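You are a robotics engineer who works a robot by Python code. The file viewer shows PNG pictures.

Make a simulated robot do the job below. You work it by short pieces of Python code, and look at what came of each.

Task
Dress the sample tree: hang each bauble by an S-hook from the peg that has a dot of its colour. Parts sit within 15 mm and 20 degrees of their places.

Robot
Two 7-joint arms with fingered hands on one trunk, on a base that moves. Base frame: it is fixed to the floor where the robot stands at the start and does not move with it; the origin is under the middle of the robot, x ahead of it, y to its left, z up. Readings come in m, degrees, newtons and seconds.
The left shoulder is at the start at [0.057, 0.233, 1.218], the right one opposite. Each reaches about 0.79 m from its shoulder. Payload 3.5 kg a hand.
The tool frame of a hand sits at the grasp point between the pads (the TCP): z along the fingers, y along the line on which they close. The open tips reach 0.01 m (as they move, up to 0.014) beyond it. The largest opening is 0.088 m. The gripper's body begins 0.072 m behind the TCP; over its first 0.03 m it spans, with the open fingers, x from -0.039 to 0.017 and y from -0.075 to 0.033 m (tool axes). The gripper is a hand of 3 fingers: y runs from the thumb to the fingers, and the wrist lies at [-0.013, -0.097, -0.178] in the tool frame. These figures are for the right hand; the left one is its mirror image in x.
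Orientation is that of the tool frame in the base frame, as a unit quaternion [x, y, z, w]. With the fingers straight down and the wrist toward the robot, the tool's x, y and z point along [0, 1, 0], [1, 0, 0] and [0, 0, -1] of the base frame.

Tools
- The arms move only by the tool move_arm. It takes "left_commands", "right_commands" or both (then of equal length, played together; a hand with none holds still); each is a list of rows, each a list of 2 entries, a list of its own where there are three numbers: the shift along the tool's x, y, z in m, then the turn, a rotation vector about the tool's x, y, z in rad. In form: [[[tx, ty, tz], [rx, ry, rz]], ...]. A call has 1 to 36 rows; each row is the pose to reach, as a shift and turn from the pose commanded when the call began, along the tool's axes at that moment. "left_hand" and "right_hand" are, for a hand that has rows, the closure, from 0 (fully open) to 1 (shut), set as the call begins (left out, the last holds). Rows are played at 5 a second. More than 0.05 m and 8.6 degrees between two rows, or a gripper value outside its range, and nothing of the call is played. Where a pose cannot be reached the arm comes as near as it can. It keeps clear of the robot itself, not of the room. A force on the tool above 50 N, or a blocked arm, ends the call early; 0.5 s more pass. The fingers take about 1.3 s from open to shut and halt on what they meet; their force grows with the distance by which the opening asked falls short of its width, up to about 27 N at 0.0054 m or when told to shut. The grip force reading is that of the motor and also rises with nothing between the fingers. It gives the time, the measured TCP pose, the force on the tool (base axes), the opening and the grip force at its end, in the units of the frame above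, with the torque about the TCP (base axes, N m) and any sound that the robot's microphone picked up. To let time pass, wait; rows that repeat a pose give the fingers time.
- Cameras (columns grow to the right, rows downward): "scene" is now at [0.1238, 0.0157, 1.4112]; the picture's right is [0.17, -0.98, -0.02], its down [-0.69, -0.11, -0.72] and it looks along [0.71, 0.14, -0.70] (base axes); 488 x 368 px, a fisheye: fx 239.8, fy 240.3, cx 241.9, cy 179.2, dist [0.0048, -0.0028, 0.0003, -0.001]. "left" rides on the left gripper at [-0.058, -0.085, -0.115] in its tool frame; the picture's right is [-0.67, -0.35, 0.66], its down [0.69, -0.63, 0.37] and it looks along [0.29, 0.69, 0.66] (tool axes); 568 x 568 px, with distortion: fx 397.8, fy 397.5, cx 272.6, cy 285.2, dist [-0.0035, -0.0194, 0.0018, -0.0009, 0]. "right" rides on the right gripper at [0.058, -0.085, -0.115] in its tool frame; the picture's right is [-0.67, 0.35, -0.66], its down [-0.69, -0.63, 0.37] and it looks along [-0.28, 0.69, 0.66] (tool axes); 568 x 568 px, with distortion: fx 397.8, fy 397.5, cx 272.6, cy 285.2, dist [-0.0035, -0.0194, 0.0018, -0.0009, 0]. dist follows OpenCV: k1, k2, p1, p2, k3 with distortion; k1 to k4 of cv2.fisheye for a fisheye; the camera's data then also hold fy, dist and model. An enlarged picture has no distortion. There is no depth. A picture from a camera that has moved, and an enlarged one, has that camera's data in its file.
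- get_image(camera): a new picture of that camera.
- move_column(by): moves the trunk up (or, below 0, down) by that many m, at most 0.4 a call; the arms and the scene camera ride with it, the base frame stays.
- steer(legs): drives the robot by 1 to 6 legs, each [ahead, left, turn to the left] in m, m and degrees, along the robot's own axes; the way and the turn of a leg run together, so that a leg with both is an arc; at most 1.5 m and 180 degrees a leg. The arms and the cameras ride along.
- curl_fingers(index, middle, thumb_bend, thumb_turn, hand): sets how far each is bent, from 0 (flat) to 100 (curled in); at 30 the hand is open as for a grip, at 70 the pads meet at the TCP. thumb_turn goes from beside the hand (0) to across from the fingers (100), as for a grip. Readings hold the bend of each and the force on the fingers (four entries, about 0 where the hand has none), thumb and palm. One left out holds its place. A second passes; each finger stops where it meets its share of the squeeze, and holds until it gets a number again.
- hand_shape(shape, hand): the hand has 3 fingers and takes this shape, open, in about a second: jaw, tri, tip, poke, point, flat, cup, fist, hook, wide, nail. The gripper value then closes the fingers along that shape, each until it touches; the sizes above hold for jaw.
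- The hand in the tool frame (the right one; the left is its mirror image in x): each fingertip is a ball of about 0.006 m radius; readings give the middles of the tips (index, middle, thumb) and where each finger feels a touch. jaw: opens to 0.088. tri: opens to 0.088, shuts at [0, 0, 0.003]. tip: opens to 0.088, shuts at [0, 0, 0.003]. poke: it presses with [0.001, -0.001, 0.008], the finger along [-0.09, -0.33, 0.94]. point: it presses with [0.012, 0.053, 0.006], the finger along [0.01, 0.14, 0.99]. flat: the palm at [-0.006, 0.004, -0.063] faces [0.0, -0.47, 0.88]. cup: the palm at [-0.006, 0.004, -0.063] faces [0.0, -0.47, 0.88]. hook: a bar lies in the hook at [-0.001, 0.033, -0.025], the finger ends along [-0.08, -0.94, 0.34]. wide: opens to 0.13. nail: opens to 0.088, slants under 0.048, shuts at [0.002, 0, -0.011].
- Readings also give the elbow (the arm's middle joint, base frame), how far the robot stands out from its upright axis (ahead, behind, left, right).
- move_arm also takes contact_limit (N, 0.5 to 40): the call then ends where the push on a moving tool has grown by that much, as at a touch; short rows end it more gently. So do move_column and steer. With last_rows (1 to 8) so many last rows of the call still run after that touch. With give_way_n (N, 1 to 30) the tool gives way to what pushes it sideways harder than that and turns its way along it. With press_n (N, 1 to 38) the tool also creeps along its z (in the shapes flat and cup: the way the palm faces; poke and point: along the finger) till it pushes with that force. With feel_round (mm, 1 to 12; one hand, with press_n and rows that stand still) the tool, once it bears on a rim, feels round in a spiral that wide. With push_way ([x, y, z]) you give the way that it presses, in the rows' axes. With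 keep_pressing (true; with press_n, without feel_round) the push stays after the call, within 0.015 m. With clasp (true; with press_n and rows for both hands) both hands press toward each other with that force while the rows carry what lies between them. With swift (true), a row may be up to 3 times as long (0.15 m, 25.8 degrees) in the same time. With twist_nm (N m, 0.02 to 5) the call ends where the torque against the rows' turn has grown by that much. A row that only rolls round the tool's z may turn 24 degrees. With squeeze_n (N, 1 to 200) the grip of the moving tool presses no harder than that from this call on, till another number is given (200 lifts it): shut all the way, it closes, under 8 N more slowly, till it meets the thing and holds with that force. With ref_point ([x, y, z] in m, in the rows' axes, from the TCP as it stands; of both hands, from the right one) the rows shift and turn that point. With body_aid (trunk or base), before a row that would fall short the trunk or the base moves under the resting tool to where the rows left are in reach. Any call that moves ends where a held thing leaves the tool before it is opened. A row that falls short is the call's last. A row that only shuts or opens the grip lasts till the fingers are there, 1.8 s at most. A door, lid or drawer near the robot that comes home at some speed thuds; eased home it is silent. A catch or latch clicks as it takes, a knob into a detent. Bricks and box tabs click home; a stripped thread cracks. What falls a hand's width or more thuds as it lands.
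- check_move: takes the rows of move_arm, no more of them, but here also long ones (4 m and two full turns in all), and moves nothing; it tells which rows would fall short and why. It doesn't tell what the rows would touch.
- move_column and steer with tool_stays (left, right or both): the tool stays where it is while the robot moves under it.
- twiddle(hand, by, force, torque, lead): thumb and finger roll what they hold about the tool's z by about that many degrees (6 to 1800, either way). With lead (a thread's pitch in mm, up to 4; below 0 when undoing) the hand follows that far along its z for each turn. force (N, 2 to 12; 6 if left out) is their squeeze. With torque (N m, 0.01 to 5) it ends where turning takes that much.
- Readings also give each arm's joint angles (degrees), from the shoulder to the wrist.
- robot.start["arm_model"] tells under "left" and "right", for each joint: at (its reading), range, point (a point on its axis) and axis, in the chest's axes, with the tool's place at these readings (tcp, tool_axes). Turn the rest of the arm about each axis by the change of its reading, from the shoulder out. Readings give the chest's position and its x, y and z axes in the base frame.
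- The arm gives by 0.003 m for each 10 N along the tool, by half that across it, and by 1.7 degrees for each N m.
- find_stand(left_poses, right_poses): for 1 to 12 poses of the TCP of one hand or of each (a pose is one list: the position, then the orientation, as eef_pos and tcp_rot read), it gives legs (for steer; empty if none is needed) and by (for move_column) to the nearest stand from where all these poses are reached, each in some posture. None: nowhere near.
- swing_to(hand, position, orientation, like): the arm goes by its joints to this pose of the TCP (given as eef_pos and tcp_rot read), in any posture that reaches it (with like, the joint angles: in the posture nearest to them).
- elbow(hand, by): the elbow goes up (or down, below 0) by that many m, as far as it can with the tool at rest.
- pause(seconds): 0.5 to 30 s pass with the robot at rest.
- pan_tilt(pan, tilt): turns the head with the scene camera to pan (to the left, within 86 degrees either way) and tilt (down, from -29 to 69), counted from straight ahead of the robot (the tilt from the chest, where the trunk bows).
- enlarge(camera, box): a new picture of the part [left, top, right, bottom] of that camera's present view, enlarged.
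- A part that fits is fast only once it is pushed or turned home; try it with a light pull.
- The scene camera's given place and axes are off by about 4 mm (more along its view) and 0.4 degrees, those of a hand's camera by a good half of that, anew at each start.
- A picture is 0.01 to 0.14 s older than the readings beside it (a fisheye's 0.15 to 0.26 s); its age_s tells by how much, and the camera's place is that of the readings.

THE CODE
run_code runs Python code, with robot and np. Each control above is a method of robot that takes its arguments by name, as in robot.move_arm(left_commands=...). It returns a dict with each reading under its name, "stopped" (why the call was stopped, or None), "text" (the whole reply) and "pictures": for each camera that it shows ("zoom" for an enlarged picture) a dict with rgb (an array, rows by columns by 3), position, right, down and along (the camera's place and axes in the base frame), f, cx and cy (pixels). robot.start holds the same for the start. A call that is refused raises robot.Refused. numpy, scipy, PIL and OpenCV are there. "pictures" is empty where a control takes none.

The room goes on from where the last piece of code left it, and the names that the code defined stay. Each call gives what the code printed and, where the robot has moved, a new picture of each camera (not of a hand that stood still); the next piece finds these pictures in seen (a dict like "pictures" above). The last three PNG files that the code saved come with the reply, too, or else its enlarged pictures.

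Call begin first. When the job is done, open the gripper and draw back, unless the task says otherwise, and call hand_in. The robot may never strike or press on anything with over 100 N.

Request:
begin()

```text
The code runs in /workdir/runs/start0.
clock: 0.0
left_eef_pos: [0.4399, 0.217, 1.2766]
left_tcp_rot: [0.707, 0.707, -0.001, 0.001]
left_contact_force: [-0.1, 0.3, 0.6]
left_moment: [-0.02, 0.04, 0.0]
left_opening: 0.0877
left_gripper_force: 0.0
left_shape: jaw
left_bend: [30.0, 30.0, 30.0, 97.0]
left_finger forces: [0.0, 0.0, 0.1, 0.0, 0.0, 0.1]
left_fingertips: [[-0.005, 0.049, 0.0012], [0.0085, 0.0496, 0.0034], [-0.0005, -0.0502, 0.0007]]
left_joint angles: [103.0, 78.9, -51.9, 114.1, 129.9, -118.1, 99.7]
left_elbow: [0.2219, 0.4603, 1.3281]
right_eef_pos: [0.3908, -0.1024, 1.2069]
right_tcp_rot: [0.708, 0.707, -0.001, -0.001]
right_contact_force: [0.0, 0.4, -0.3]
right_moment: [0.04, -0.01, -0.03]
right_opening: 0.0873
right_gripper_force: 0.1
right_shape: jaw
right_bend: [30.0, 30.0, 30.0, 97.0]
right_finger forces: [0.0, 0.1, 0.0, 0.0, 0.0, 0.0]
right_fingertips: [[0.0053, 0.0497, 0.0022], [-0.0094, 0.0503, 0.0029], [-0.0005, -0.0493, 0.0008]]
right_joint angles: [112.3, 65.1, -65.8, 128.0, -130.3, 113.2, -128.8]
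right_elbow: [0.2684, -0.4008, 1.3539]
trunk travel left (down, up): [-0.275, 0.18]
robot x, y, heading: [0.0011, 0.001, 0.2]
stands out: [0.503, 0.262, 0.528, 0.462]
chest position: [-0.0008, 0.0003, 1.1999]
chest axes: [[0.996, 0.0, -0.0892], [0.0, 1.0, -0.0004], [0.0892, 0.0004, 0.996]]
head pan, tilt: [10.1, 39.0]
at 0 s; pictures: scene, right, left
```

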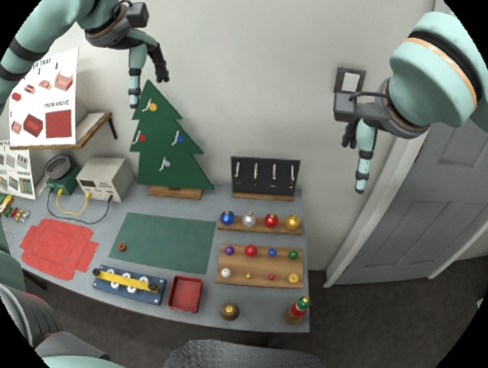

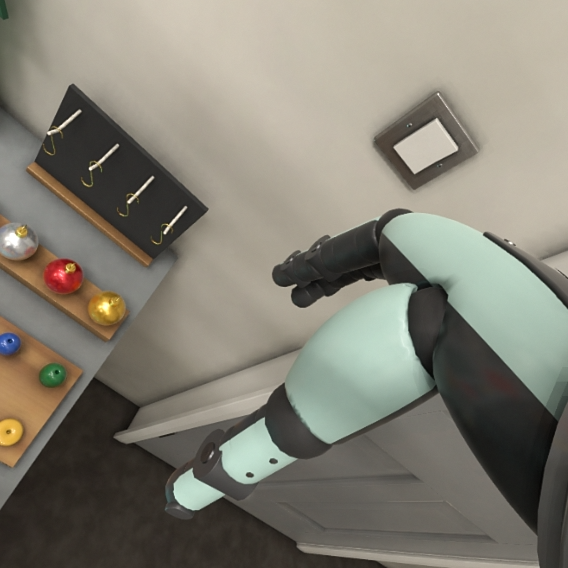

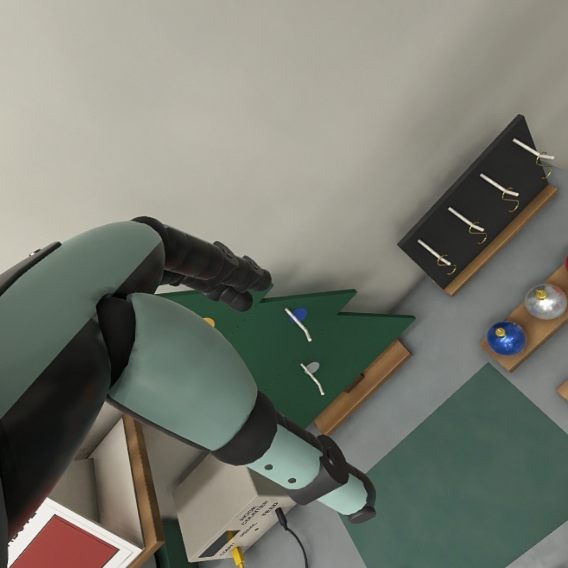

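```python
import json
print(robot.start.keys())
print(robot.start['arm_model'])
for k,v in robot.start['pictures'].items():
    print(k,{a:b for a,b in v.items() if a!='rgb'})
from PIL import Image
r=robot.enlarge(camera='scene',box=[120,70,230,210]); Image.fromarray(r['pictures']['zoom']['rgb']).save('a.png')
print({a:b for a,b in r['pictures']['zoom'].items() if a!='rgb'}, r['pictures']['zoom']['rgb'].shape)
r=robot.enlarge(camera='scene',box=[205,145,315,245]); Image.fromarray(r['pictures']['zoom']['rgb']).save('b.png')
r=robot.enlarge(camera='right',box=[0,70,220,350]); Image.fromarray(r['pictures']['zoom']['rgb']).save('c.png')
```

```text
dict_keys(['stopped', 'text', 'clock', 'left_eef_pos', 'left_tcp_rot', 'left_contact_force', 'left_moment', 'left_opening', 'left_gripper_force', 'left_shape', 'left_bend', 'left_finger forces', 'left_fingertips', 'left_joint angles', 'left_elbow', 'right_eef_pos', 'right_tcp_rot', 'right_contact_force', 'right_moment', 'right_opening', 'right_gripper_force', 'right_shape', 'right_bend', 'right_finger forces', 'right_fingertips', 'right_joint angles', 'right_elbow', 'trunk travel left (down, up)', 'robot x, y, heading', 'stands out', 'chest position', 'chest axes', 'head pan, tilt', 'pictures', 'arm_model'])
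{'left': {'at': [102.96, 78.88, -51.88, 114.05, 129.92, -118.11, 99.7], 'range': [[-66.0, 170.0], [-23.0, 147.0], [-147.0, 147.0], [2.0, 144.0], [-164.0, 164.0], [-164.0, 164.0], [-172.0, 172.0]], 'point': [[0.0369, 0.1725, 0.0011], [0.0563, 0.2327, 0.0244], [0.0979, 0.3058, 0.0572], [0.2106, 0.4597, 0.1515], [0.2566, 0.3956, 0.2061], [0.315, 0.2284, 0.2863], [0.352, 0.2284, 0.2456]], 'axis': [[0.0008, -0.9552, -0.2959], [-0.2265, -0.2884, 0.9303], [-0.4612, -0.8096, -0.3632], [0.7078, -0.0888, -0.7008], [-0.3007, 0.8599, -0.4126], [-0.9682, 0.1455, -0.2035], [-0.6721, 0.0003, 0.7404]], 'slides': [False, False, False, False, False, False, False], 'tcp': [0.4277, 0.2157, 0.1181], 'tool_axes': [[-0.0003, 1.0, -0.0007], [0.9958, 0.0003, 0.0912], [0.0912, -0.0007, -0.9958]]}, 'right': {'at': [112.26, 65.11, -65.76, 127.97, -130.34, 113.21, -128.77], 'range': [[-66.0, 170.0], [-23.0, 147.0], [-147.0, 147.0], [2.0, 144.0], [-164.0, 164.0], [-164.0, 164.0], [-172.0, 172.0]], 'point': [[0.0369, -0.1735, 0.0009], [0.0553, -0.2328, 0.0272], [0.1112, -0.2901, 0.069], [0.2553, -0.4015, 0.1791], [0.2767, -0.3109, 0.2021], [0.2747, -0.1167, 0.2124], [0.3116, -0.1167, 0.1716]], 'axis': [[-0.0007, -0.9555, 0.2951], [0.3811, -0.2731, -0.8833], [0.619, -0.6342, 0.4632], [-0.6294, -0.0479, 0.7756], [-0.0106, 0.9985, 0.0531], [-0.1654, 0.5429, -0.8233], [0.6709, 0.0011, -0.7415]], 'slides': [False, False, False, False, False, False, False], 'tcp': [0.3871, -0.1038, 0.044], 'tool_axes': [[-0.0007, 1.0, 0.0009], [0.996, 0.0006, 0.0896], [0.0896, 0.001, -0.996]]}}
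scene {'position': array([0.1238, 0.0157, 1.4112]), 'right': array([ 0.1744, -0.9845, -0.0152]), 'down': array([-0.687 , -0.1106, -0.7182]), 'along': array([ 0.7054,  0.1357, -0.6957]), 'f': 239.8, 'cx': 241.9, 'cy': 179.2, 'fy': 240.3, 'dist': array([ 0.0048, -0.0028,  0.0003, -0.001 ]), 'model': 'fisheye', 'age_s': 0.18}
right {'position': array([ 0.307 , -0.0455,  1.3223]), 'right': array([ 0.35  , -0.6688,  0.6558]), 'down': array([-0.6292, -0.6865, -0.3643]), 'along': array([ 0.6939, -0.2851, -0.6612]), 'f': 397.8, 'cx': 272.6, 'cy': 285.2, 'fy': 397.5, 'dist': array([-0.0035, -0.0194,  0.0018, -0.0009,  0.    ]), 'model': 'radial', 'age_s': 0.103}
left {'position': array([0.3528, 0.1584, 1.391 ]), 'right': array([-0.3485, -0.6709, -0.6545]), 'down': array([-0.6302,  0.6847, -0.3662]), 'along': array([ 0.6938,  0.2848, -0.6614]), 'f': 397.8, 'cx': 272.6, 'cy': 285.2, 'fy': 397.5, 'dist': array([-0.0035, -0.0194,  0.0018, -0.0009,  0.    ]), 'model': 'radial', 'age_s': 0.087}
{'position': array([0.1238, 0.0157, 1.4112]), 'right': array([ 0.1744, -0.9845, -0.0152]), 'down': array([-0.687 , -0.1106, -0.7182]), 'along': array([ 0.7054,  0.1357, -0.6957]), 'f': 716.3, 'cx': 477.9, 'cy': 386.6, 'age_s': 0.18} (488, 488, 3)
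at 0 s; pictures: a.png, b.png, c.png
```

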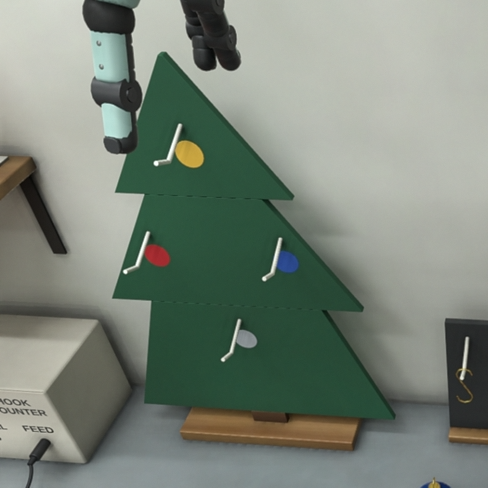

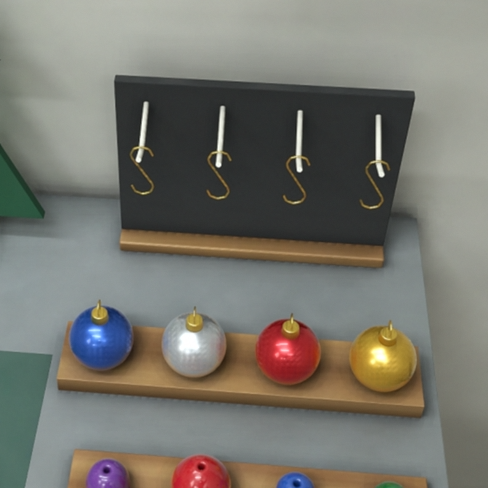

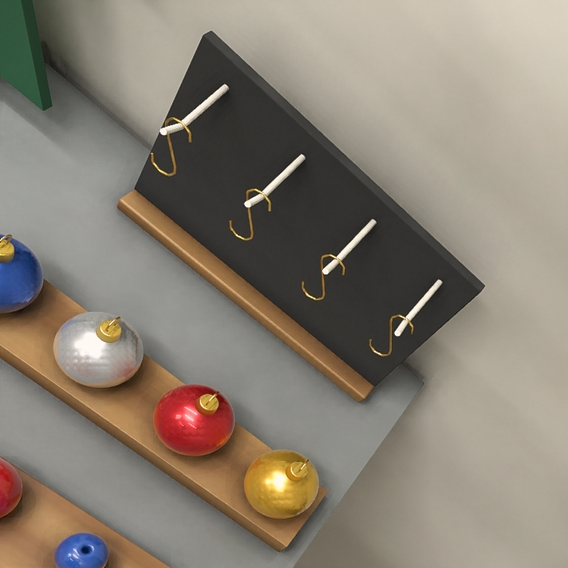

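```python
import cv2
from scipy.spatial.transform import Rotation as Rot
from PIL import Image, ImageDraw
np.set_printoptions(precision=4,suppress=True,linewidth=160)
def ray(p,u,v):
    K=np.array([[p['f'],0,p['cx']],[0,p.get('fy',p['f']),p['cy']],[0,0,1.]])
    pt=np.array([[[u,v]]],float)
    if p.get('model')=='fisheye':
        x,y=cv2.fisheye.undistortPoints(pt,K,np.array(p['dist'],float))[0,0]
    elif p.get('dist') is not None:
        x,y=cv2.undistortPoints(pt,K,np.array(p['dist'],float))[0,0]
    else:
        x,y=(u-p['cx'])/p['f'],(v-p['cy'])/p['f']
    d=np.array(p['along'])+x*np.array(p['right'])+y*np.array(p['down'])
    return np.array(p['position'],float),d/np.linalg.norm(d)
def proj(p,X):
    X=np.atleast_2d(np.array(X,float))-p['position']
    c=np.stack([X@p['right'],X@p['down'],X@p['along']],1)
    K=np.array([[p['f'],0,p['cx']],[0,p.get('fy',p['f']),p['cy']],[0,0,1.]])
    if p.get('model')=='fisheye':
        o=cv2.fisheye.projectPoints(c.reshape(-1,1,3),np.zeros(3),np.zeros(3),K,np.array(p['dist'],float))[0].reshape(-1,2)
    elif p.get('dist') is not None:
        o=cv2.projectPoints(c.reshape(-1,1,3),np.zeros(3),np.zeros(3),K,np.array(p['dist'],float))[0].reshape(-1,2)
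    else:
        o=np.stack([p['cx']+p['f']*c[:,0]/c[:,2],p['cy']+p['f']*c[:,1]/c[:,2]],1)
    return o if len(o)>1 else o[0]
def tri(*obs):
    A=np.zeros((3,3));b=np.zeros(3);rs=[]
    for p,u,v in obs:
        o,d=ray(p,u,v);M=np.eye(3)-np.outer(d,d);A+=M;b+=M@o;rs.append((o,d))
    X=np.linalg.solve(A,b)
    return X,np.array([np.linalg.norm(np.cross(X-o,d)) for o,d in rs])
def onplane(p,u,v,ax,val):
    o,d=ray(p,u,v);return o+d*(val-o[ax])/d[ax]
Z={}
def zoom(cam,box,name):
    r=robot.enlarge(camera=cam,box=[float(b) for b in box]);p=r['pictures']['zoom'];Z[name]=p
    Image.fromarray(p['rgb']).save(name+'.png');return p
zoom('scene',[205,145,315,245],'s1')
zoom('right',[0,70,220,350],'r1')
zoom('left',[390,110,568,370],'l1')
zoom('left',[260,280,360,410],'l2')
zoom('scene',[120,70,230,210],'s2')
zoom('right',[130,190,200,260],'r2')
zoom('right',[40,245,130,335],'r3')
for n in ['l1','r2','r3']: Image.fromarray(Z[n]['rgb']).save(n+'.png')
```

```text
at 0 s; pictures: l1.png, r2.png, r3.png
```

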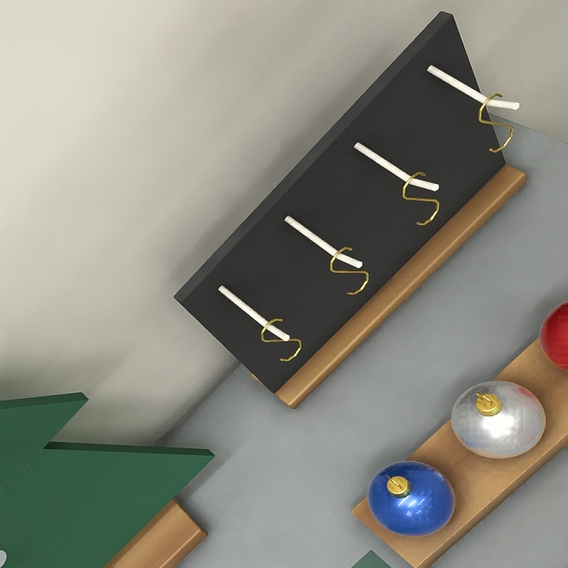

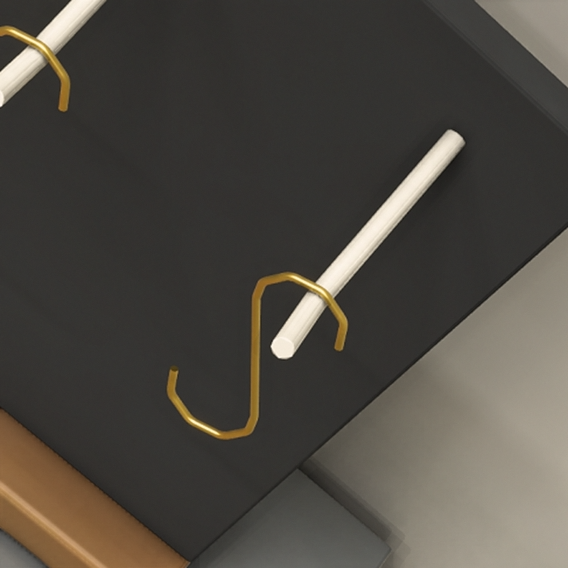

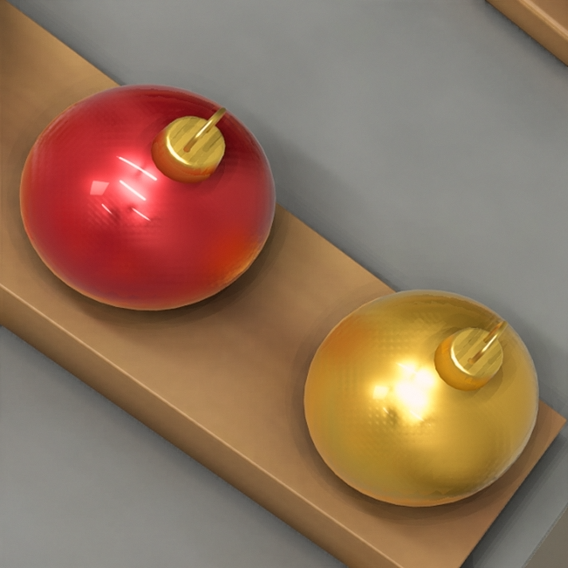

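```python
s1,r1,l1=Z['s1'],Z['r1'],Z['l1']
pts={'pegtip1':[(139,161),(163,131),(286,338)],'pegtip2':[(219,165),(248,204),(360,265)],'pegtip3':[(299,170),(326,271),(437,187)],'pegtip4':[(381,175),(398,333),(517,106)],
'pegroot1':[(146,103),(226,88),(221,289)],'pegroot2':[(222,108),(302,157),(288,219)],'pegroot3':[(300,112),(374,222),(357,146)],'pegroot4':[(378,116),(439,283),(430,68)],
'silver':[(194,345),(99,349),(498,419)],'silvercap':[(194,320),(110,328),(488,403)],
'boardTL':[(115,82),(203,38),(186,304)],'baseFL':[(120,237),(117,205),(293,407)]}
for k,v in pts.items():
    print(k,*tri((s1,*v[0]),(r1,*v[1]),(l1,*v[2])), tri((r1,*v[1]),(l1,*v[2])))
for n in ['l2','s2']: Image.fromarray(Z[n]['rgb']).save(n+'.png')
```

```text
pegtip1 [0.6647 0.1321 0.8872] [0.0042 0.0039 0.0022] (array([0.6653, 0.1301, 0.8868]), array([0.0023, 0.0023]))
pegtip2 [0.6681 0.0715 0.8889] [0.0047 0.0045 0.0022] (array([0.6696, 0.0692, 0.8872]), array([0.0026, 0.0026]))
pegtip3 [0.6721 0.0115 0.8899] [0.0056 0.005  0.002 ] (array([0.6744, 0.0085, 0.8878]), array([0.0025, 0.0025]))
pegtip4 [ 0.6772 -0.0483  0.8895] [0.0057 0.0053 0.0017] (array([ 0.6803, -0.0519,  0.8866]), array([0.0025, 0.0025]))
pegroot1 [0.722  0.1368 0.8945] [0.0048 0.0044 0.0025] (array([0.7241, 0.1348, 0.8919]), array([0.0026, 0.0026]))
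pegroot2 [0.7252 0.0766 0.8958] [0.0051 0.0046 0.0021] (array([0.7273, 0.0741, 0.8939]), array([0.0024, 0.0024]))
pegroot3 [0.7311 0.0162 0.8951] [0.0051 0.0049 0.002 ] (array([0.734 , 0.0134, 0.8923]), array([0.0026, 0.0026]))
pegroot4 [ 0.7351 -0.0438  0.8958] [0.0054 0.0047 0.0013] (array([ 0.7395, -0.0476,  0.8914]), array([0.0018, 0.0018]))
silver [0.5888 0.0765 0.7708] [0.0055 0.0044 0.0022] (array([0.59  , 0.0738, 0.7693]), array([0.0021, 0.0021]))
silvercap [0.5888 0.0767 0.8016] [0.0055 0.0046 0.0022] (array([0.5903, 0.074 , 0.799 ]), array([0.0022, 0.0022]))
boardTL [0.7165 0.1595 0.9169] [0.0049 0.0047 0.0029] (array([0.7185, 0.1576, 0.9141]), array([0.003, 0.003]))
baseFL [0.6969 0.1577 0.7556] [0.0074 0.0067 0.0025] (array([0.7055, 0.1571, 0.7379]), array([0.0018, 0.0018]))
at 0 s; pictures: l2.png, s2.png
```

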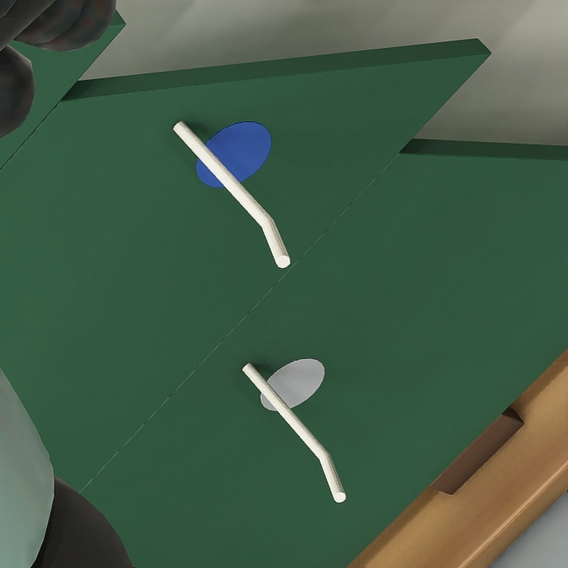

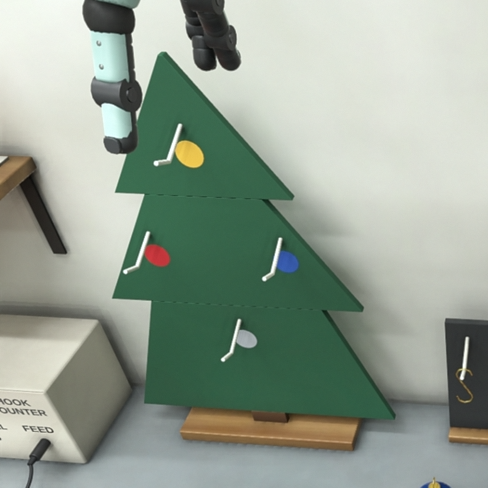

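```python
s2,l2=Z['s2'],Z['l2']
pts={'blue_root':[(280,240),(179,126)],'blue_knee':[(274,272),(267,221)],'blue_tip':[(266,279),(283,262)],'sil_root':[(239,321),(247,368)],'sil_knee':[(231,353),(325,456)],'sil_tip':[(224,360),(340,497)],'corner':[(363,310),(490,53)]}
for k,v in pts.items():
    print(k,*tri((s2,*v[0]),(l2,*v[1])))
for k,uv in dict(gold_root=(180,126),red_root=(148,234),blue_root=(280,240),top=(163,55)).items():
    print(k,onplane(s2,*uv,0,0.70))
sc=robot.start['pictures']['scene']
for k,uv in dict(FR=(309,332),BR=(302,189),fl=(20,270),bottle=(297,318),bottletop=(306,299)).items():
    print(k,onplane(sc,*uv,2,0.73))
zoom('scene',[190,200,340,350],'s3')
zoom('scene',[0,120,220,340],'s4')
```

```text
blue_root [0.6789 0.3133 1.0332] [0.0016 0.0016]
blue_knee [0.6404 0.3077 1.0225] [0.0005 0.0005]
blue_tip [0.6235 0.308  1.0263] [0.0005 0.0005]
sil_root [0.6727 0.3799 0.9291] [0.002 0.002]
sil_knee [0.6352 0.3756 0.9164] [0.0021 0.0021]
sil_tip [0.6175 0.3746 0.9222] [0.0014 0.0014]
corner [0.6832 0.2426 0.9524] [0.0007 0.0007]
gold_root [0.7    0.3978 1.1318]
red_root [0.7    0.4733 1.0111]
blue_root [0.7    0.3265 1.0179]
top [0.7    0.3929 1.1942]
FR [ 0.2554 -0.1362  0.73  ]
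BR [ 0.7974 -0.0973  0.73  ]
fl [0.1562 0.9393 0.73  ]
bottle [ 0.2946 -0.0989  0.73  ]
bottletop [ 0.355 -0.121  0.73 ]
at 0 s; pictures: s3.png, s4.png
```

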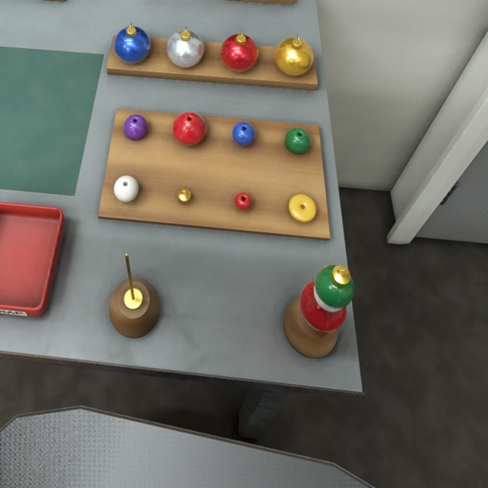

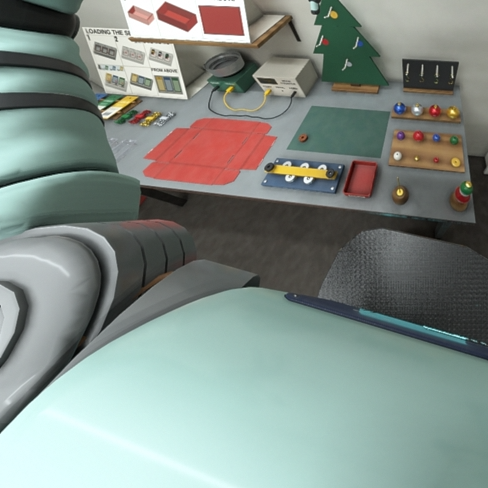

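```python
S={'r':robot.start}
def upd(r):
    if 'left_eef_pos' in r: S['r']=r
    return r
def pose(h):
    r=S['r'];return np.array(r[h+'_eef_pos'],float),Rot.from_quat(r[h+'_tcp_rot'])
def brief(r,h=None):
    for hh in ([h] if h else ['left','right']):
        print(hh,'pos',r[hh+'_eef_pos'],'q',r[hh+'_tcp_rot'],'F',r[hh+'_contact_force'],'open',r[hh+'_opening'],'gf',r[hh+'_gripper_force'],'J',r[hh+'_joint angles'],'elb',r[hh+'_elbow'])
    if r['stopped']: print('STOPPED',r['stopped'])
r=upd(robot.move_arm(right_commands=[[[0,0,0],[0,0,0]]]*6,right_hand=0.9))
print(r['text'])
zoom('right',[170,260,370,460],'f1')
zoom('scene',[320,90,420,190],'f2')
```

```text
clock: 3.2
left_eef_pos: [0.4398, 0.2165, 1.2766]
left_tcp_rot: [0.707, 0.707, -0.002, 0.0]
left_contact_force: [-1.3, 0.8, -0.3]
left_mean force: [-0.03, -0.11, -0.12]
left_moment: [0.01, 0.02, 0.04]
left_opening: 0.0877
left_gripper_force: 0.3
left_shape: jaw
left_bend: [30.0, 30.0, 30.0, 97.0]
left_finger forces: [0.0, 0.0, 0.1, 0.1, 0.0, 0.0]
left_fingertips: [[-0.005, 0.049, 0.0012], [0.0085, 0.0496, 0.0034], [-0.0005, -0.0502, 0.0007]]
left_joint angles: [103.0, 78.8, -51.9, 114.0, 130.0, -118.1, 99.8]
left_elbow: [0.2232, 0.4595, 1.3305]
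right_eef_pos: [0.3909, -0.1043, 1.207]
right_tcp_rot: [0.708, 0.707, -0.002, -0.002]
right_contact_force: [0.1, -0.6, -0.3]
right_mean force: [-0.06, -0.07, 0.0]
right_moment: [0.02, -0.01, -0.01]
right_opening: 0.0076
right_gripper_force: 0.1
right_shape: jaw
right_bend: [66.0, 66.0, 67.0, 100.0]
right_finger forces: [0.0, 0.0, 0.0, 0.0, 0.0, 0.0]
right_fingertips: [[0.0049, 0.0098, 0.0031], [-0.0093, 0.0096, 0.0037], [-0.0002, -0.011, 0.0031]]
right_joint angles: [112.4, 65.3, -65.6, 128.1, -130.1, 113.4, -128.9]
right_elbow: [0.2669, -0.4045, 1.3545]
right joints allow a turn about the tool's z of: [330.0, -40.0]
trunk travel left (down, up): [-0.275, 0.18]
robot x, y, heading: [0.0011, 0.001, 0.2]
stands out: [0.503, 0.262, 0.527, 0.463]
chest position: [-0.0008, 0.0002, 1.1999]
chest axes: [[0.996, 0.0, -0.0891], [0.0, 1.0, -0.0004], [0.0891, 0.0004, 0.996]]
head pan, tilt: [10.1, 39.0]
at 3 s; pictures: scene, right, f1.png, f2.png
```

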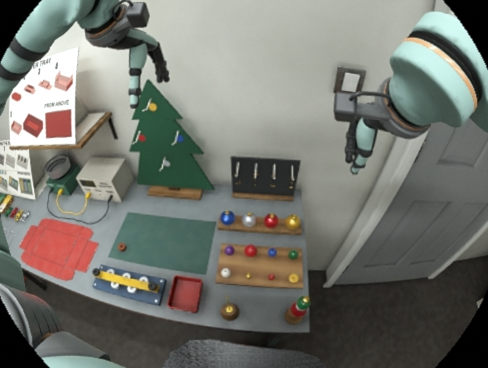

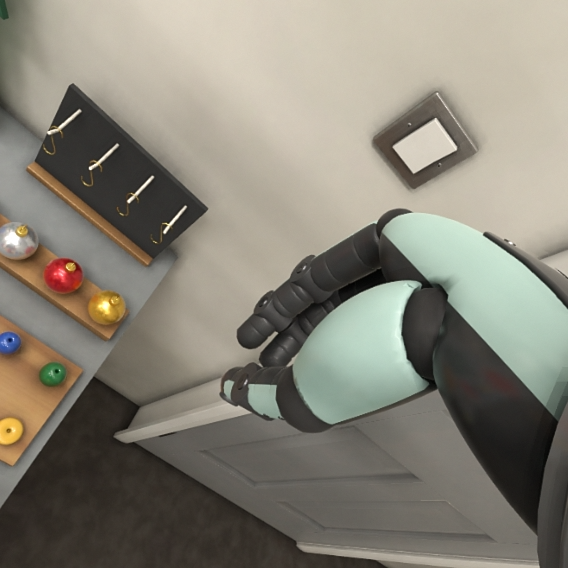

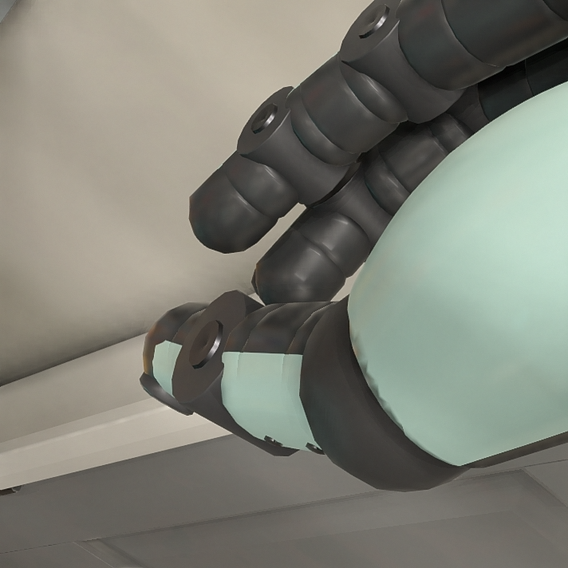

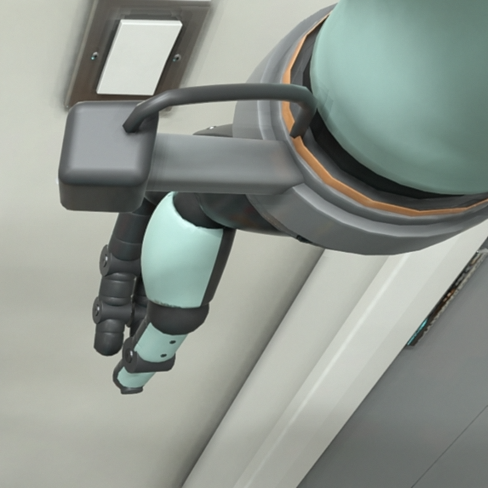

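```python
def grab(cam,name=None):
    r=robot.get_image(camera=cam);p=r['pictures'][cam]
    if name: Z[name]=p;Image.fromarray(p['rgb']).resize((p['rgb'].shape[1]*2,p['rgb'].shape[0]*2),Image.LANCZOS).save(name+'.png') if cam=='scene' else Image.fromarray(p['rgb']).save(name+'.png')
    return p
upd(robot.pan_tilt(pan=0,tilt=69));grab('scene','d1')
upd(robot.pan_tilt(pan=-70,tilt=55));grab('scene','d2')
upd(robot.pan_tilt(pan=70,tilt=55));grab('scene','d3')
upd(robot.pan_tilt(pan=12,tilt=35));
```

```text
at 11 s; pictures: scene, d1.png, d2.png, d3.png
```

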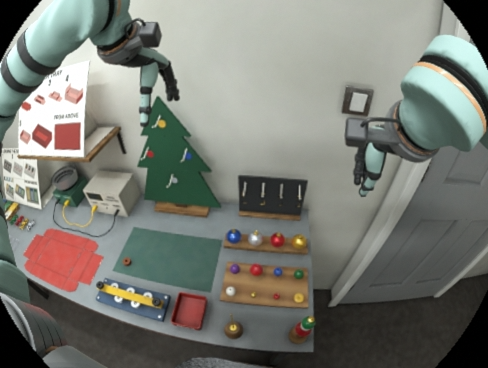

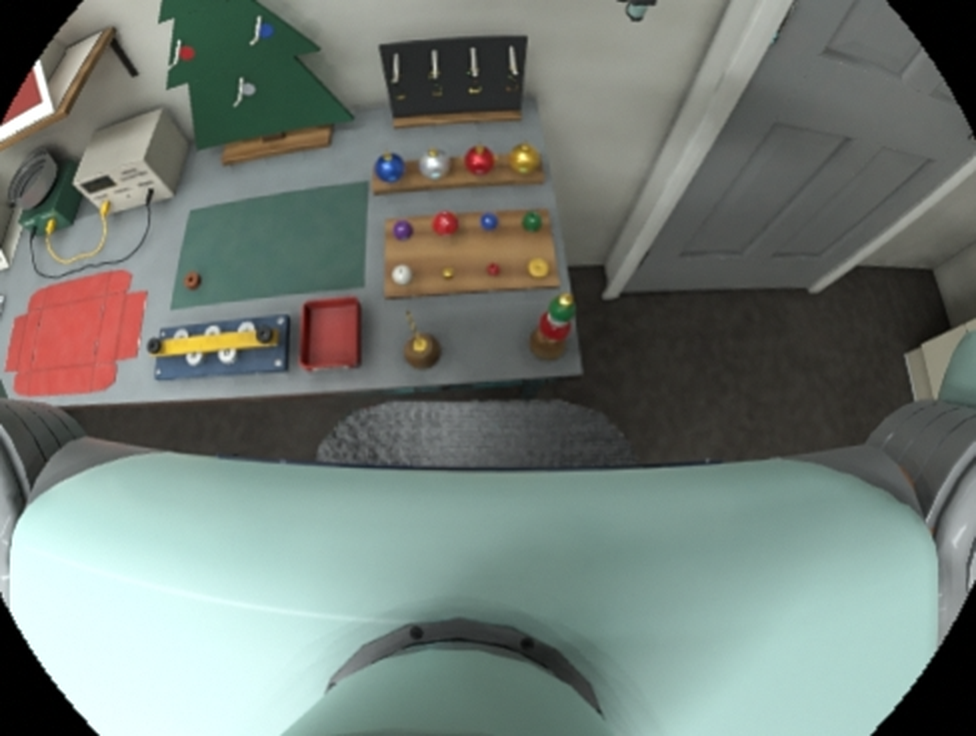

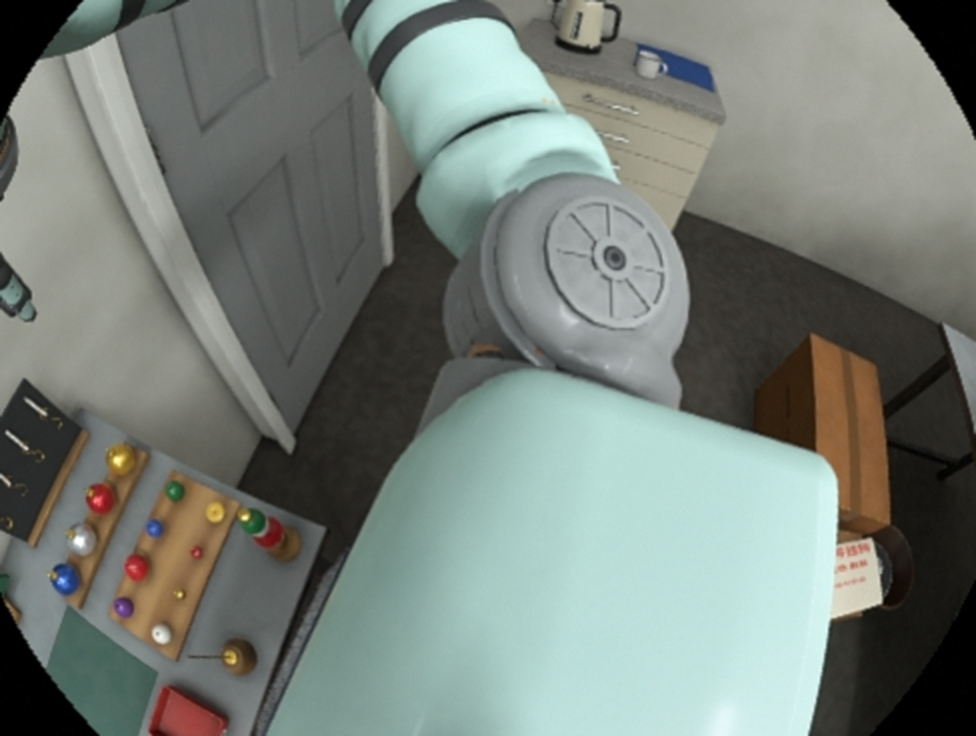

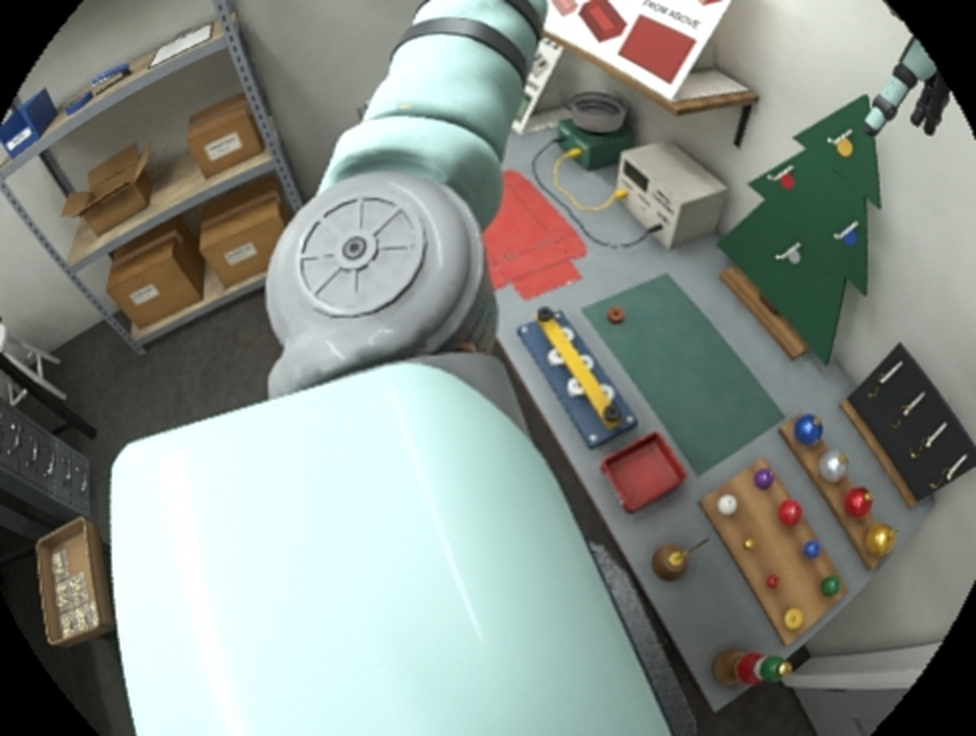

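```python
def mkR(z,y):
    z=np.array(z,float);z/=np.linalg.norm(z);y=np.array(y,float);y-=z*(y@z);y/=np.linalg.norm(y);x=np.cross(y,z)
    return Rot.from_matrix(np.stack([x,y,z],1))
def P7(p,R): return [float(a) for a in p]+[float(a) for a in R.as_quat()]
RL=mkR([1,0,-0.2],[0,0.8,-0.6])
print(robot.find_stand(left_poses=[P7([0.685,-0.05,0.86],RL),P7([0.675,0.13,0.86],RL),P7([0.63,0.38,0.9],RL),P7([0.63,0.46,1.0],RL),P7([0.63,0.38,1.12],RL)])['text'])
r=upd(robot.move_column(by=-0.10,contact_limit=10));print(r['text'])
```

```text
legs: [[0.0, 0.0, -15.0]]
by: -0.2
clock: 17.5
left_eef_pos: [0.4386, 0.2167, 1.1759]
left_tcp_rot: [0.707, 0.707, -0.002, 0.0]
left_contact_force: [0.2, 0.1, -0.2]
left_moment: [0.04, 0.01, 0.01]
left_opening: 0.0877
left_gripper_force: 0.1
left_shape: jaw
left_bend: [30.0, 30.0, 30.0, 97.0]
left_finger forces: [0.0, 0.0, 0.0, 0.1, 0.0, 0.0]
left_fingertips: [[-0.005, 0.049, 0.0012], [0.0085, 0.0496, 0.0034], [-0.0005, -0.0502, 0.0007]]
left_joint angles: [120.6, 86.8, -61.8, 120.0, 134.3, -114.3, 100.6]
left_elbow: [0.2262, 0.4708, 1.2454]
right_eef_pos: [0.3906, -0.1031, 1.1081]
right_tcp_rot: [0.708, 0.707, -0.002, -0.002]
right_contact_force: [-0.4, -0.1, -0.6]
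right_moment: [-0.01, 0.03, -0.03]
right_opening: 0.0076
right_gripper_force: 0.1
right_shape: jaw
right_bend: [66.0, 66.0, 67.0, 100.0]
right_finger forces: [0.0, 0.0, 0.0, 0.0, 0.1, 0.0]
right_fingertips: [[0.0049, 0.0098, 0.0031], [-0.0093, 0.0096, 0.0037], [-0.0002, -0.011, 0.0031]]
right_joint angles: [128.2, 69.6, -71.2, 133.4, -122.5, 110.4, -122.5]
right_elbow: [0.2817, -0.4023, 1.2788]
trunk travel left (down, up): [-0.175, 0.28]
robot x, y, heading: [0.0011, 0.001, 0.2]
stands out: [0.503, 0.261, 0.533, 0.463]
chest position: [0.0331, 0.0008, 1.0982]
chest axes: [[0.9789, -0.0001, -0.2042], [0.0, 1.0, -0.0005], [0.2042, 0.0005, 0.9789]]
head pan, tilt: [12.0, 35.0]
at 18 s; pictures: scene, right, left
```

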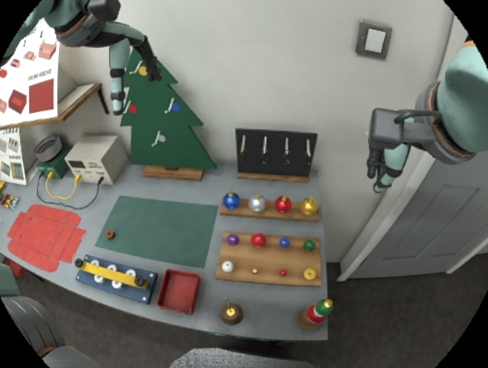

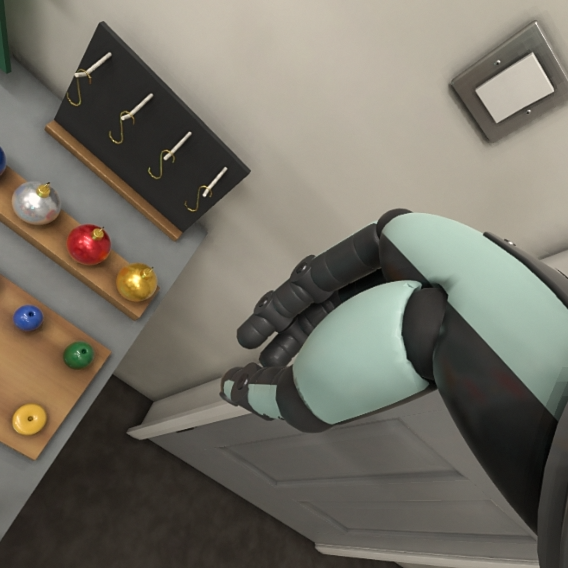

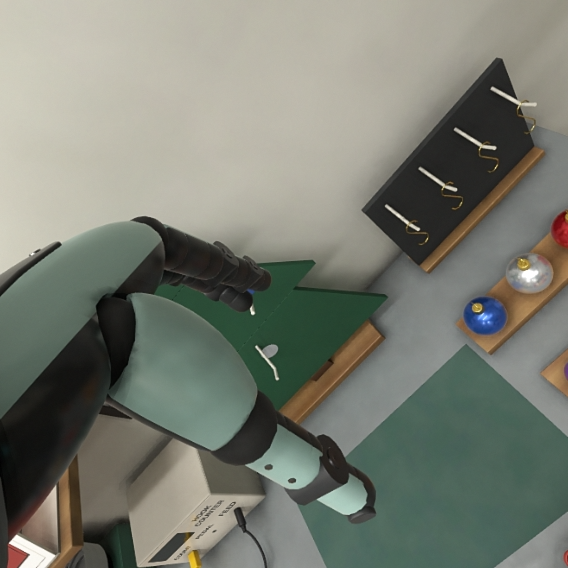

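```python
AM=robot.start['arm_model']
def chest():
    r=S['r'];return np.array(r['chest position']),np.array(r['chest axes']).T
def fk(h,q,ch=None):
    m=AM[h];cp,cR=ch or chest()
    R=np.eye(3);t=np.zeros(3);pts=[]
    for i in range(7):
        a=np.array(m['axis'][i]);a/=np.linalg.norm(a);p=np.array(m['point'][i])
        pts.append(R@p+t)
        Ri=Rot.from_rotvec(a*np.radians(q[i]-m['at'][i])).as_matrix()
        t=t+R@(p-Ri@p);R=R@Ri
    tcp=R@np.array(m['tcp'])+t;Rt=R@np.array(m['tool_axes']).T
    return cp+cR@tcp,Rot.from_matrix(cR@Rt),np.array([cp+cR@p for p in pts])
for h in ['left','right']:
    p,R,pts=fk(h,S['r'][h+'_joint angles']);print(p,pose(h)[0],np.degrees((R.inv()*pose(h)[1]).magnitude()));print(pts)
CAM={}
for h in ['left','right']:
    pc=seen[h];p,R=pose(h)
    CAM[h]=(R.inv().apply(pc['position']-p),R.inv()*Rot.from_matrix(np.stack([pc['right'],pc['down'],pc['along']],1)))
    print(CAM[h][0],CAM[h][1].as_matrix().T)
def zoomat(cam,X,half,name,p=None):
    p=p or robot.get_image(camera=cam)['pictures'][cam]
    u,v=proj(p,X);H,W=p['rgb'].shape[:2]
    u=min(max(u,half),W-half);v=min(max(v,half),H-half)
    return zoom(cam,[u-half,v-half,u+half,v+half],name)
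zoomat('left',[0.668,0.131,0.87],47,'hl');zoomat('right',[0.668,0.131,0.87],47,'hr');zoomat('scene',[0.668,0.131,0.87],40,'hs')
```

```text
[0.4347 0.2171 1.1794] [0.4386 0.2167 1.1759] 0.2893445691256154
[[0.0694 0.1733 1.0917]
 [0.0921 0.2318 1.1163]
 [0.1267 0.308  1.1503]
 [0.225  0.4702 1.2467]
 [0.2735 0.4024 1.2942]
 [0.3375 0.2298 1.357 ]
 [0.3707 0.2298 1.3131]]
[ 0.3865 -0.1031  1.1109] [ 0.3906 -0.1031  1.1081] 0.32625627773452853
[[ 0.0694 -0.1727  1.0916]
 [ 0.091  -0.2306  1.1187]
 [ 0.1442 -0.2889  1.1625]
 [ 0.2825 -0.4029  1.2772]
 [ 0.2997 -0.31    1.2936]
 [ 0.2897 -0.1158  1.2887]
 [ 0.3228 -0.1159  1.2448]]
[-0.0587 -0.0862 -0.115 ] [[-0.6696 -0.3468  0.6568]
 [ 0.6853 -0.6295  0.3662]
 [ 0.2864  0.6953  0.6591]]
[ 0.0583 -0.085  -0.1135] [[-0.6689  0.3474 -0.6572]
 [-0.687  -0.6265  0.3681]
 [-0.2838  0.6977  0.6577]]
at 18 s; pictures: hl.png, hr.png, hs.png
```

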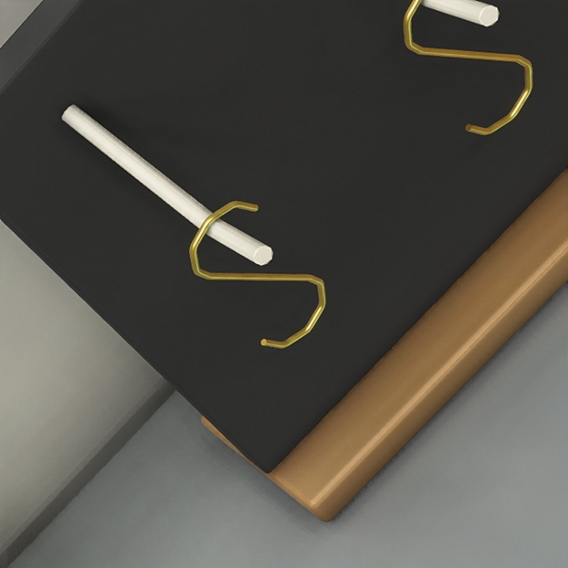

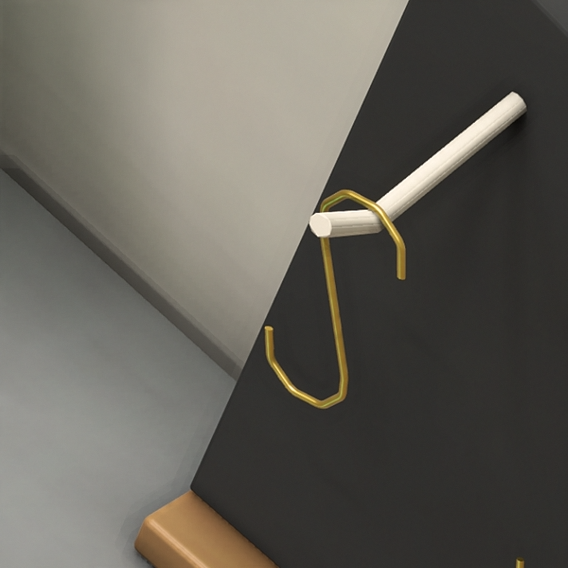

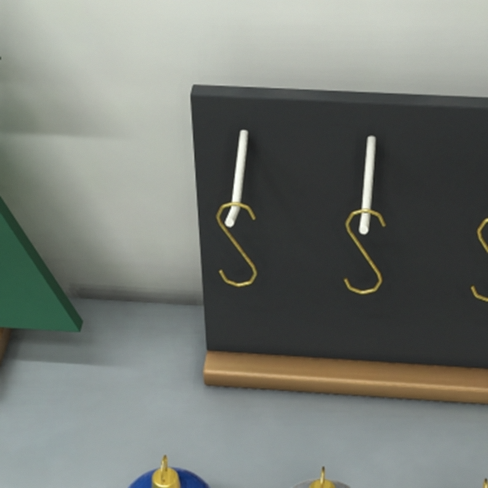

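```python
hl=[(256,208),(236,205),(211,220),(195,243),(194,264),(203,275),(308,278),(322,284),(323,305),(308,329),(282,345),(263,342)]
hr=[(402,278),(401,244),(380,211),(348,193),(328,199),(324,212),(344,375),(342,397),(323,405),(294,390),(271,359),(268,328)]
H=[]
for a,b in zip(hl,hr):
    X,e=tri((Z['hl'],*a),(Z['hr'],*b));H.append(X);print(X,e)
H=np.array(H);print(np.linalg.norm(np.diff(H,axis=0),axis=1))
print('tip',tri((Z['hl'],264,256),(Z['hr'],320,225)),'root',tri((Z['hl'],68,112),(Z['hr'],519,100)))
zoomat('left',[0.585,0.134,0.79],47,'bl');zoomat('right',[0.59,0.074,0.79],47,'br');zoomat('left',[0.59,0.074,0.79],47,'bl2')
```

```text
[0.6853 0.1229 0.875 ] [0.0017 0.0017]
[0.6846 0.1254 0.8814] [0.0018 0.0018]
[0.6843 0.1311 0.8837] [0.0017 0.0017]
[0.6832 0.1366 0.8825] [0.0013 0.0013]
[0.6835 0.1396 0.8774] [0.0014 0.0014]
[0.6833 0.1396 0.8738] [0.0019 0.0019]
[0.6849 0.1243 0.8457] [0.0017 0.0017]
[0.685  0.1229 0.8407] [0.0018 0.0018]
[0.685  0.1256 0.8349] [0.0019 0.0019]
[0.6844 0.1313 0.8328] [0.0018 0.0018]
[0.6845 0.1376 0.8345] [0.0016 0.0016]
[0.6838 0.1402 0.8409] [0.0016 0.0016]
[0.007  0.0061 0.0058 0.0059 0.0036 0.0321 0.0052 0.0063 0.0061 0.0065 0.0069]
tip (array([0.6643, 0.1299, 0.8887]), array([0.0017, 0.0017])) root (array([0.7228, 0.1347, 0.8961]), array([0.0018, 0.0018]))
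at 18 s; pictures: bl.png, br.png, bl2.png
```

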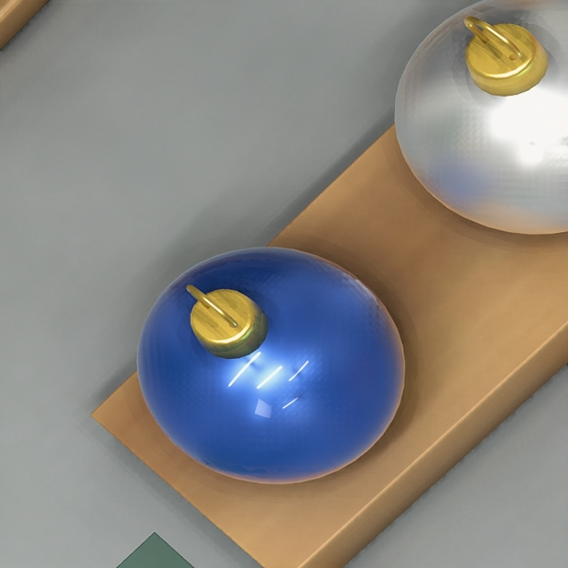

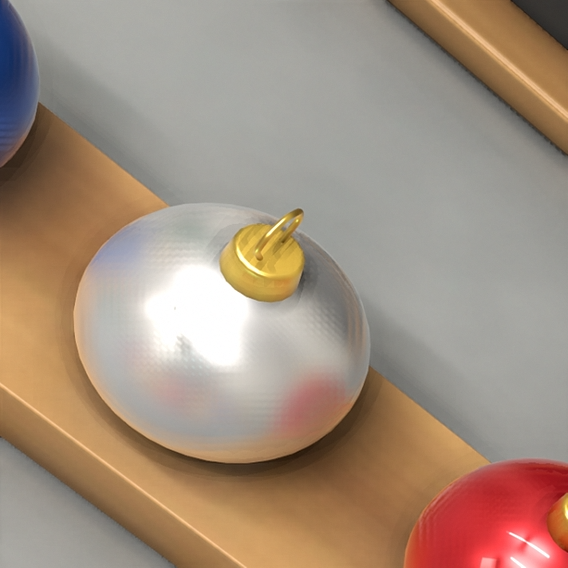

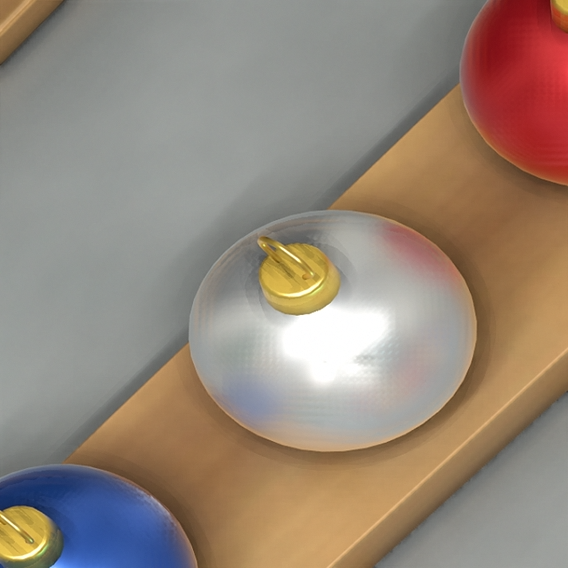

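```python
s0=robot.start['pictures']['scene'];l0=robot.start['pictures']['left'];s5=grab('scene','s5');l5=grab('left','l5')
print('poster LR',tri((s0,75,144),(s5,57,119),(l0,140,549)))
print('shelf BR',tri((s0,111,113),(s5,102,84)))
print('shelf FR',tri((s0,80,147),(l0,163,543)))
print('poster UR',tri((s0,78,48),(s5,55,8)))
print('topper',tri((s0,306,299),(s5,329,303),(Z['d3'],784/2,669/2),(Z['d2'],246/2,516/2)))
print('spike',tri((Z['d1'],408/2,312/2),(Z['d3'],709/2,539/2),(Z['d2'],188/2,657/2)))
print('box top FR',tri((s0,113,181),(l0,266,497)), tri((s0,127,159),(Z['d3'],725/2,185/2)))
zoom('scene',[0,0,200,200],'z1')
```

```text
poster LR (array([0.5361, 0.6127, 1.0701]), array([0.0036, 0.0023, 0.0018]))
shelf BR (array([0.7555, 0.6234, 1.0556]), array([0.0021, 0.0021]))
shelf FR (array([0.5186, 0.5641, 1.0771]), array([0.0041, 0.0041]))
poster UR (array([0.5768, 0.5082, 1.3464]), array([0.0034, 0.0034]))
topper (array([ 0.302 , -0.0937,  0.886 ]), array([0.004 , 0.001 , 0.007 , 0.0062]))
spike (array([0.2858, 0.0813, 0.8913]), array([0.0026, 0.0058, 0.0072]))
box top FR (array([0.5627, 0.5434, 0.9014]), array([0.0024, 0.0024])) (array([0.8374, 0.7094, 0.7571]), array([0.0014, 0.0014]))
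at 18 s; pictures: s5.png, l5.png, z1.png
```

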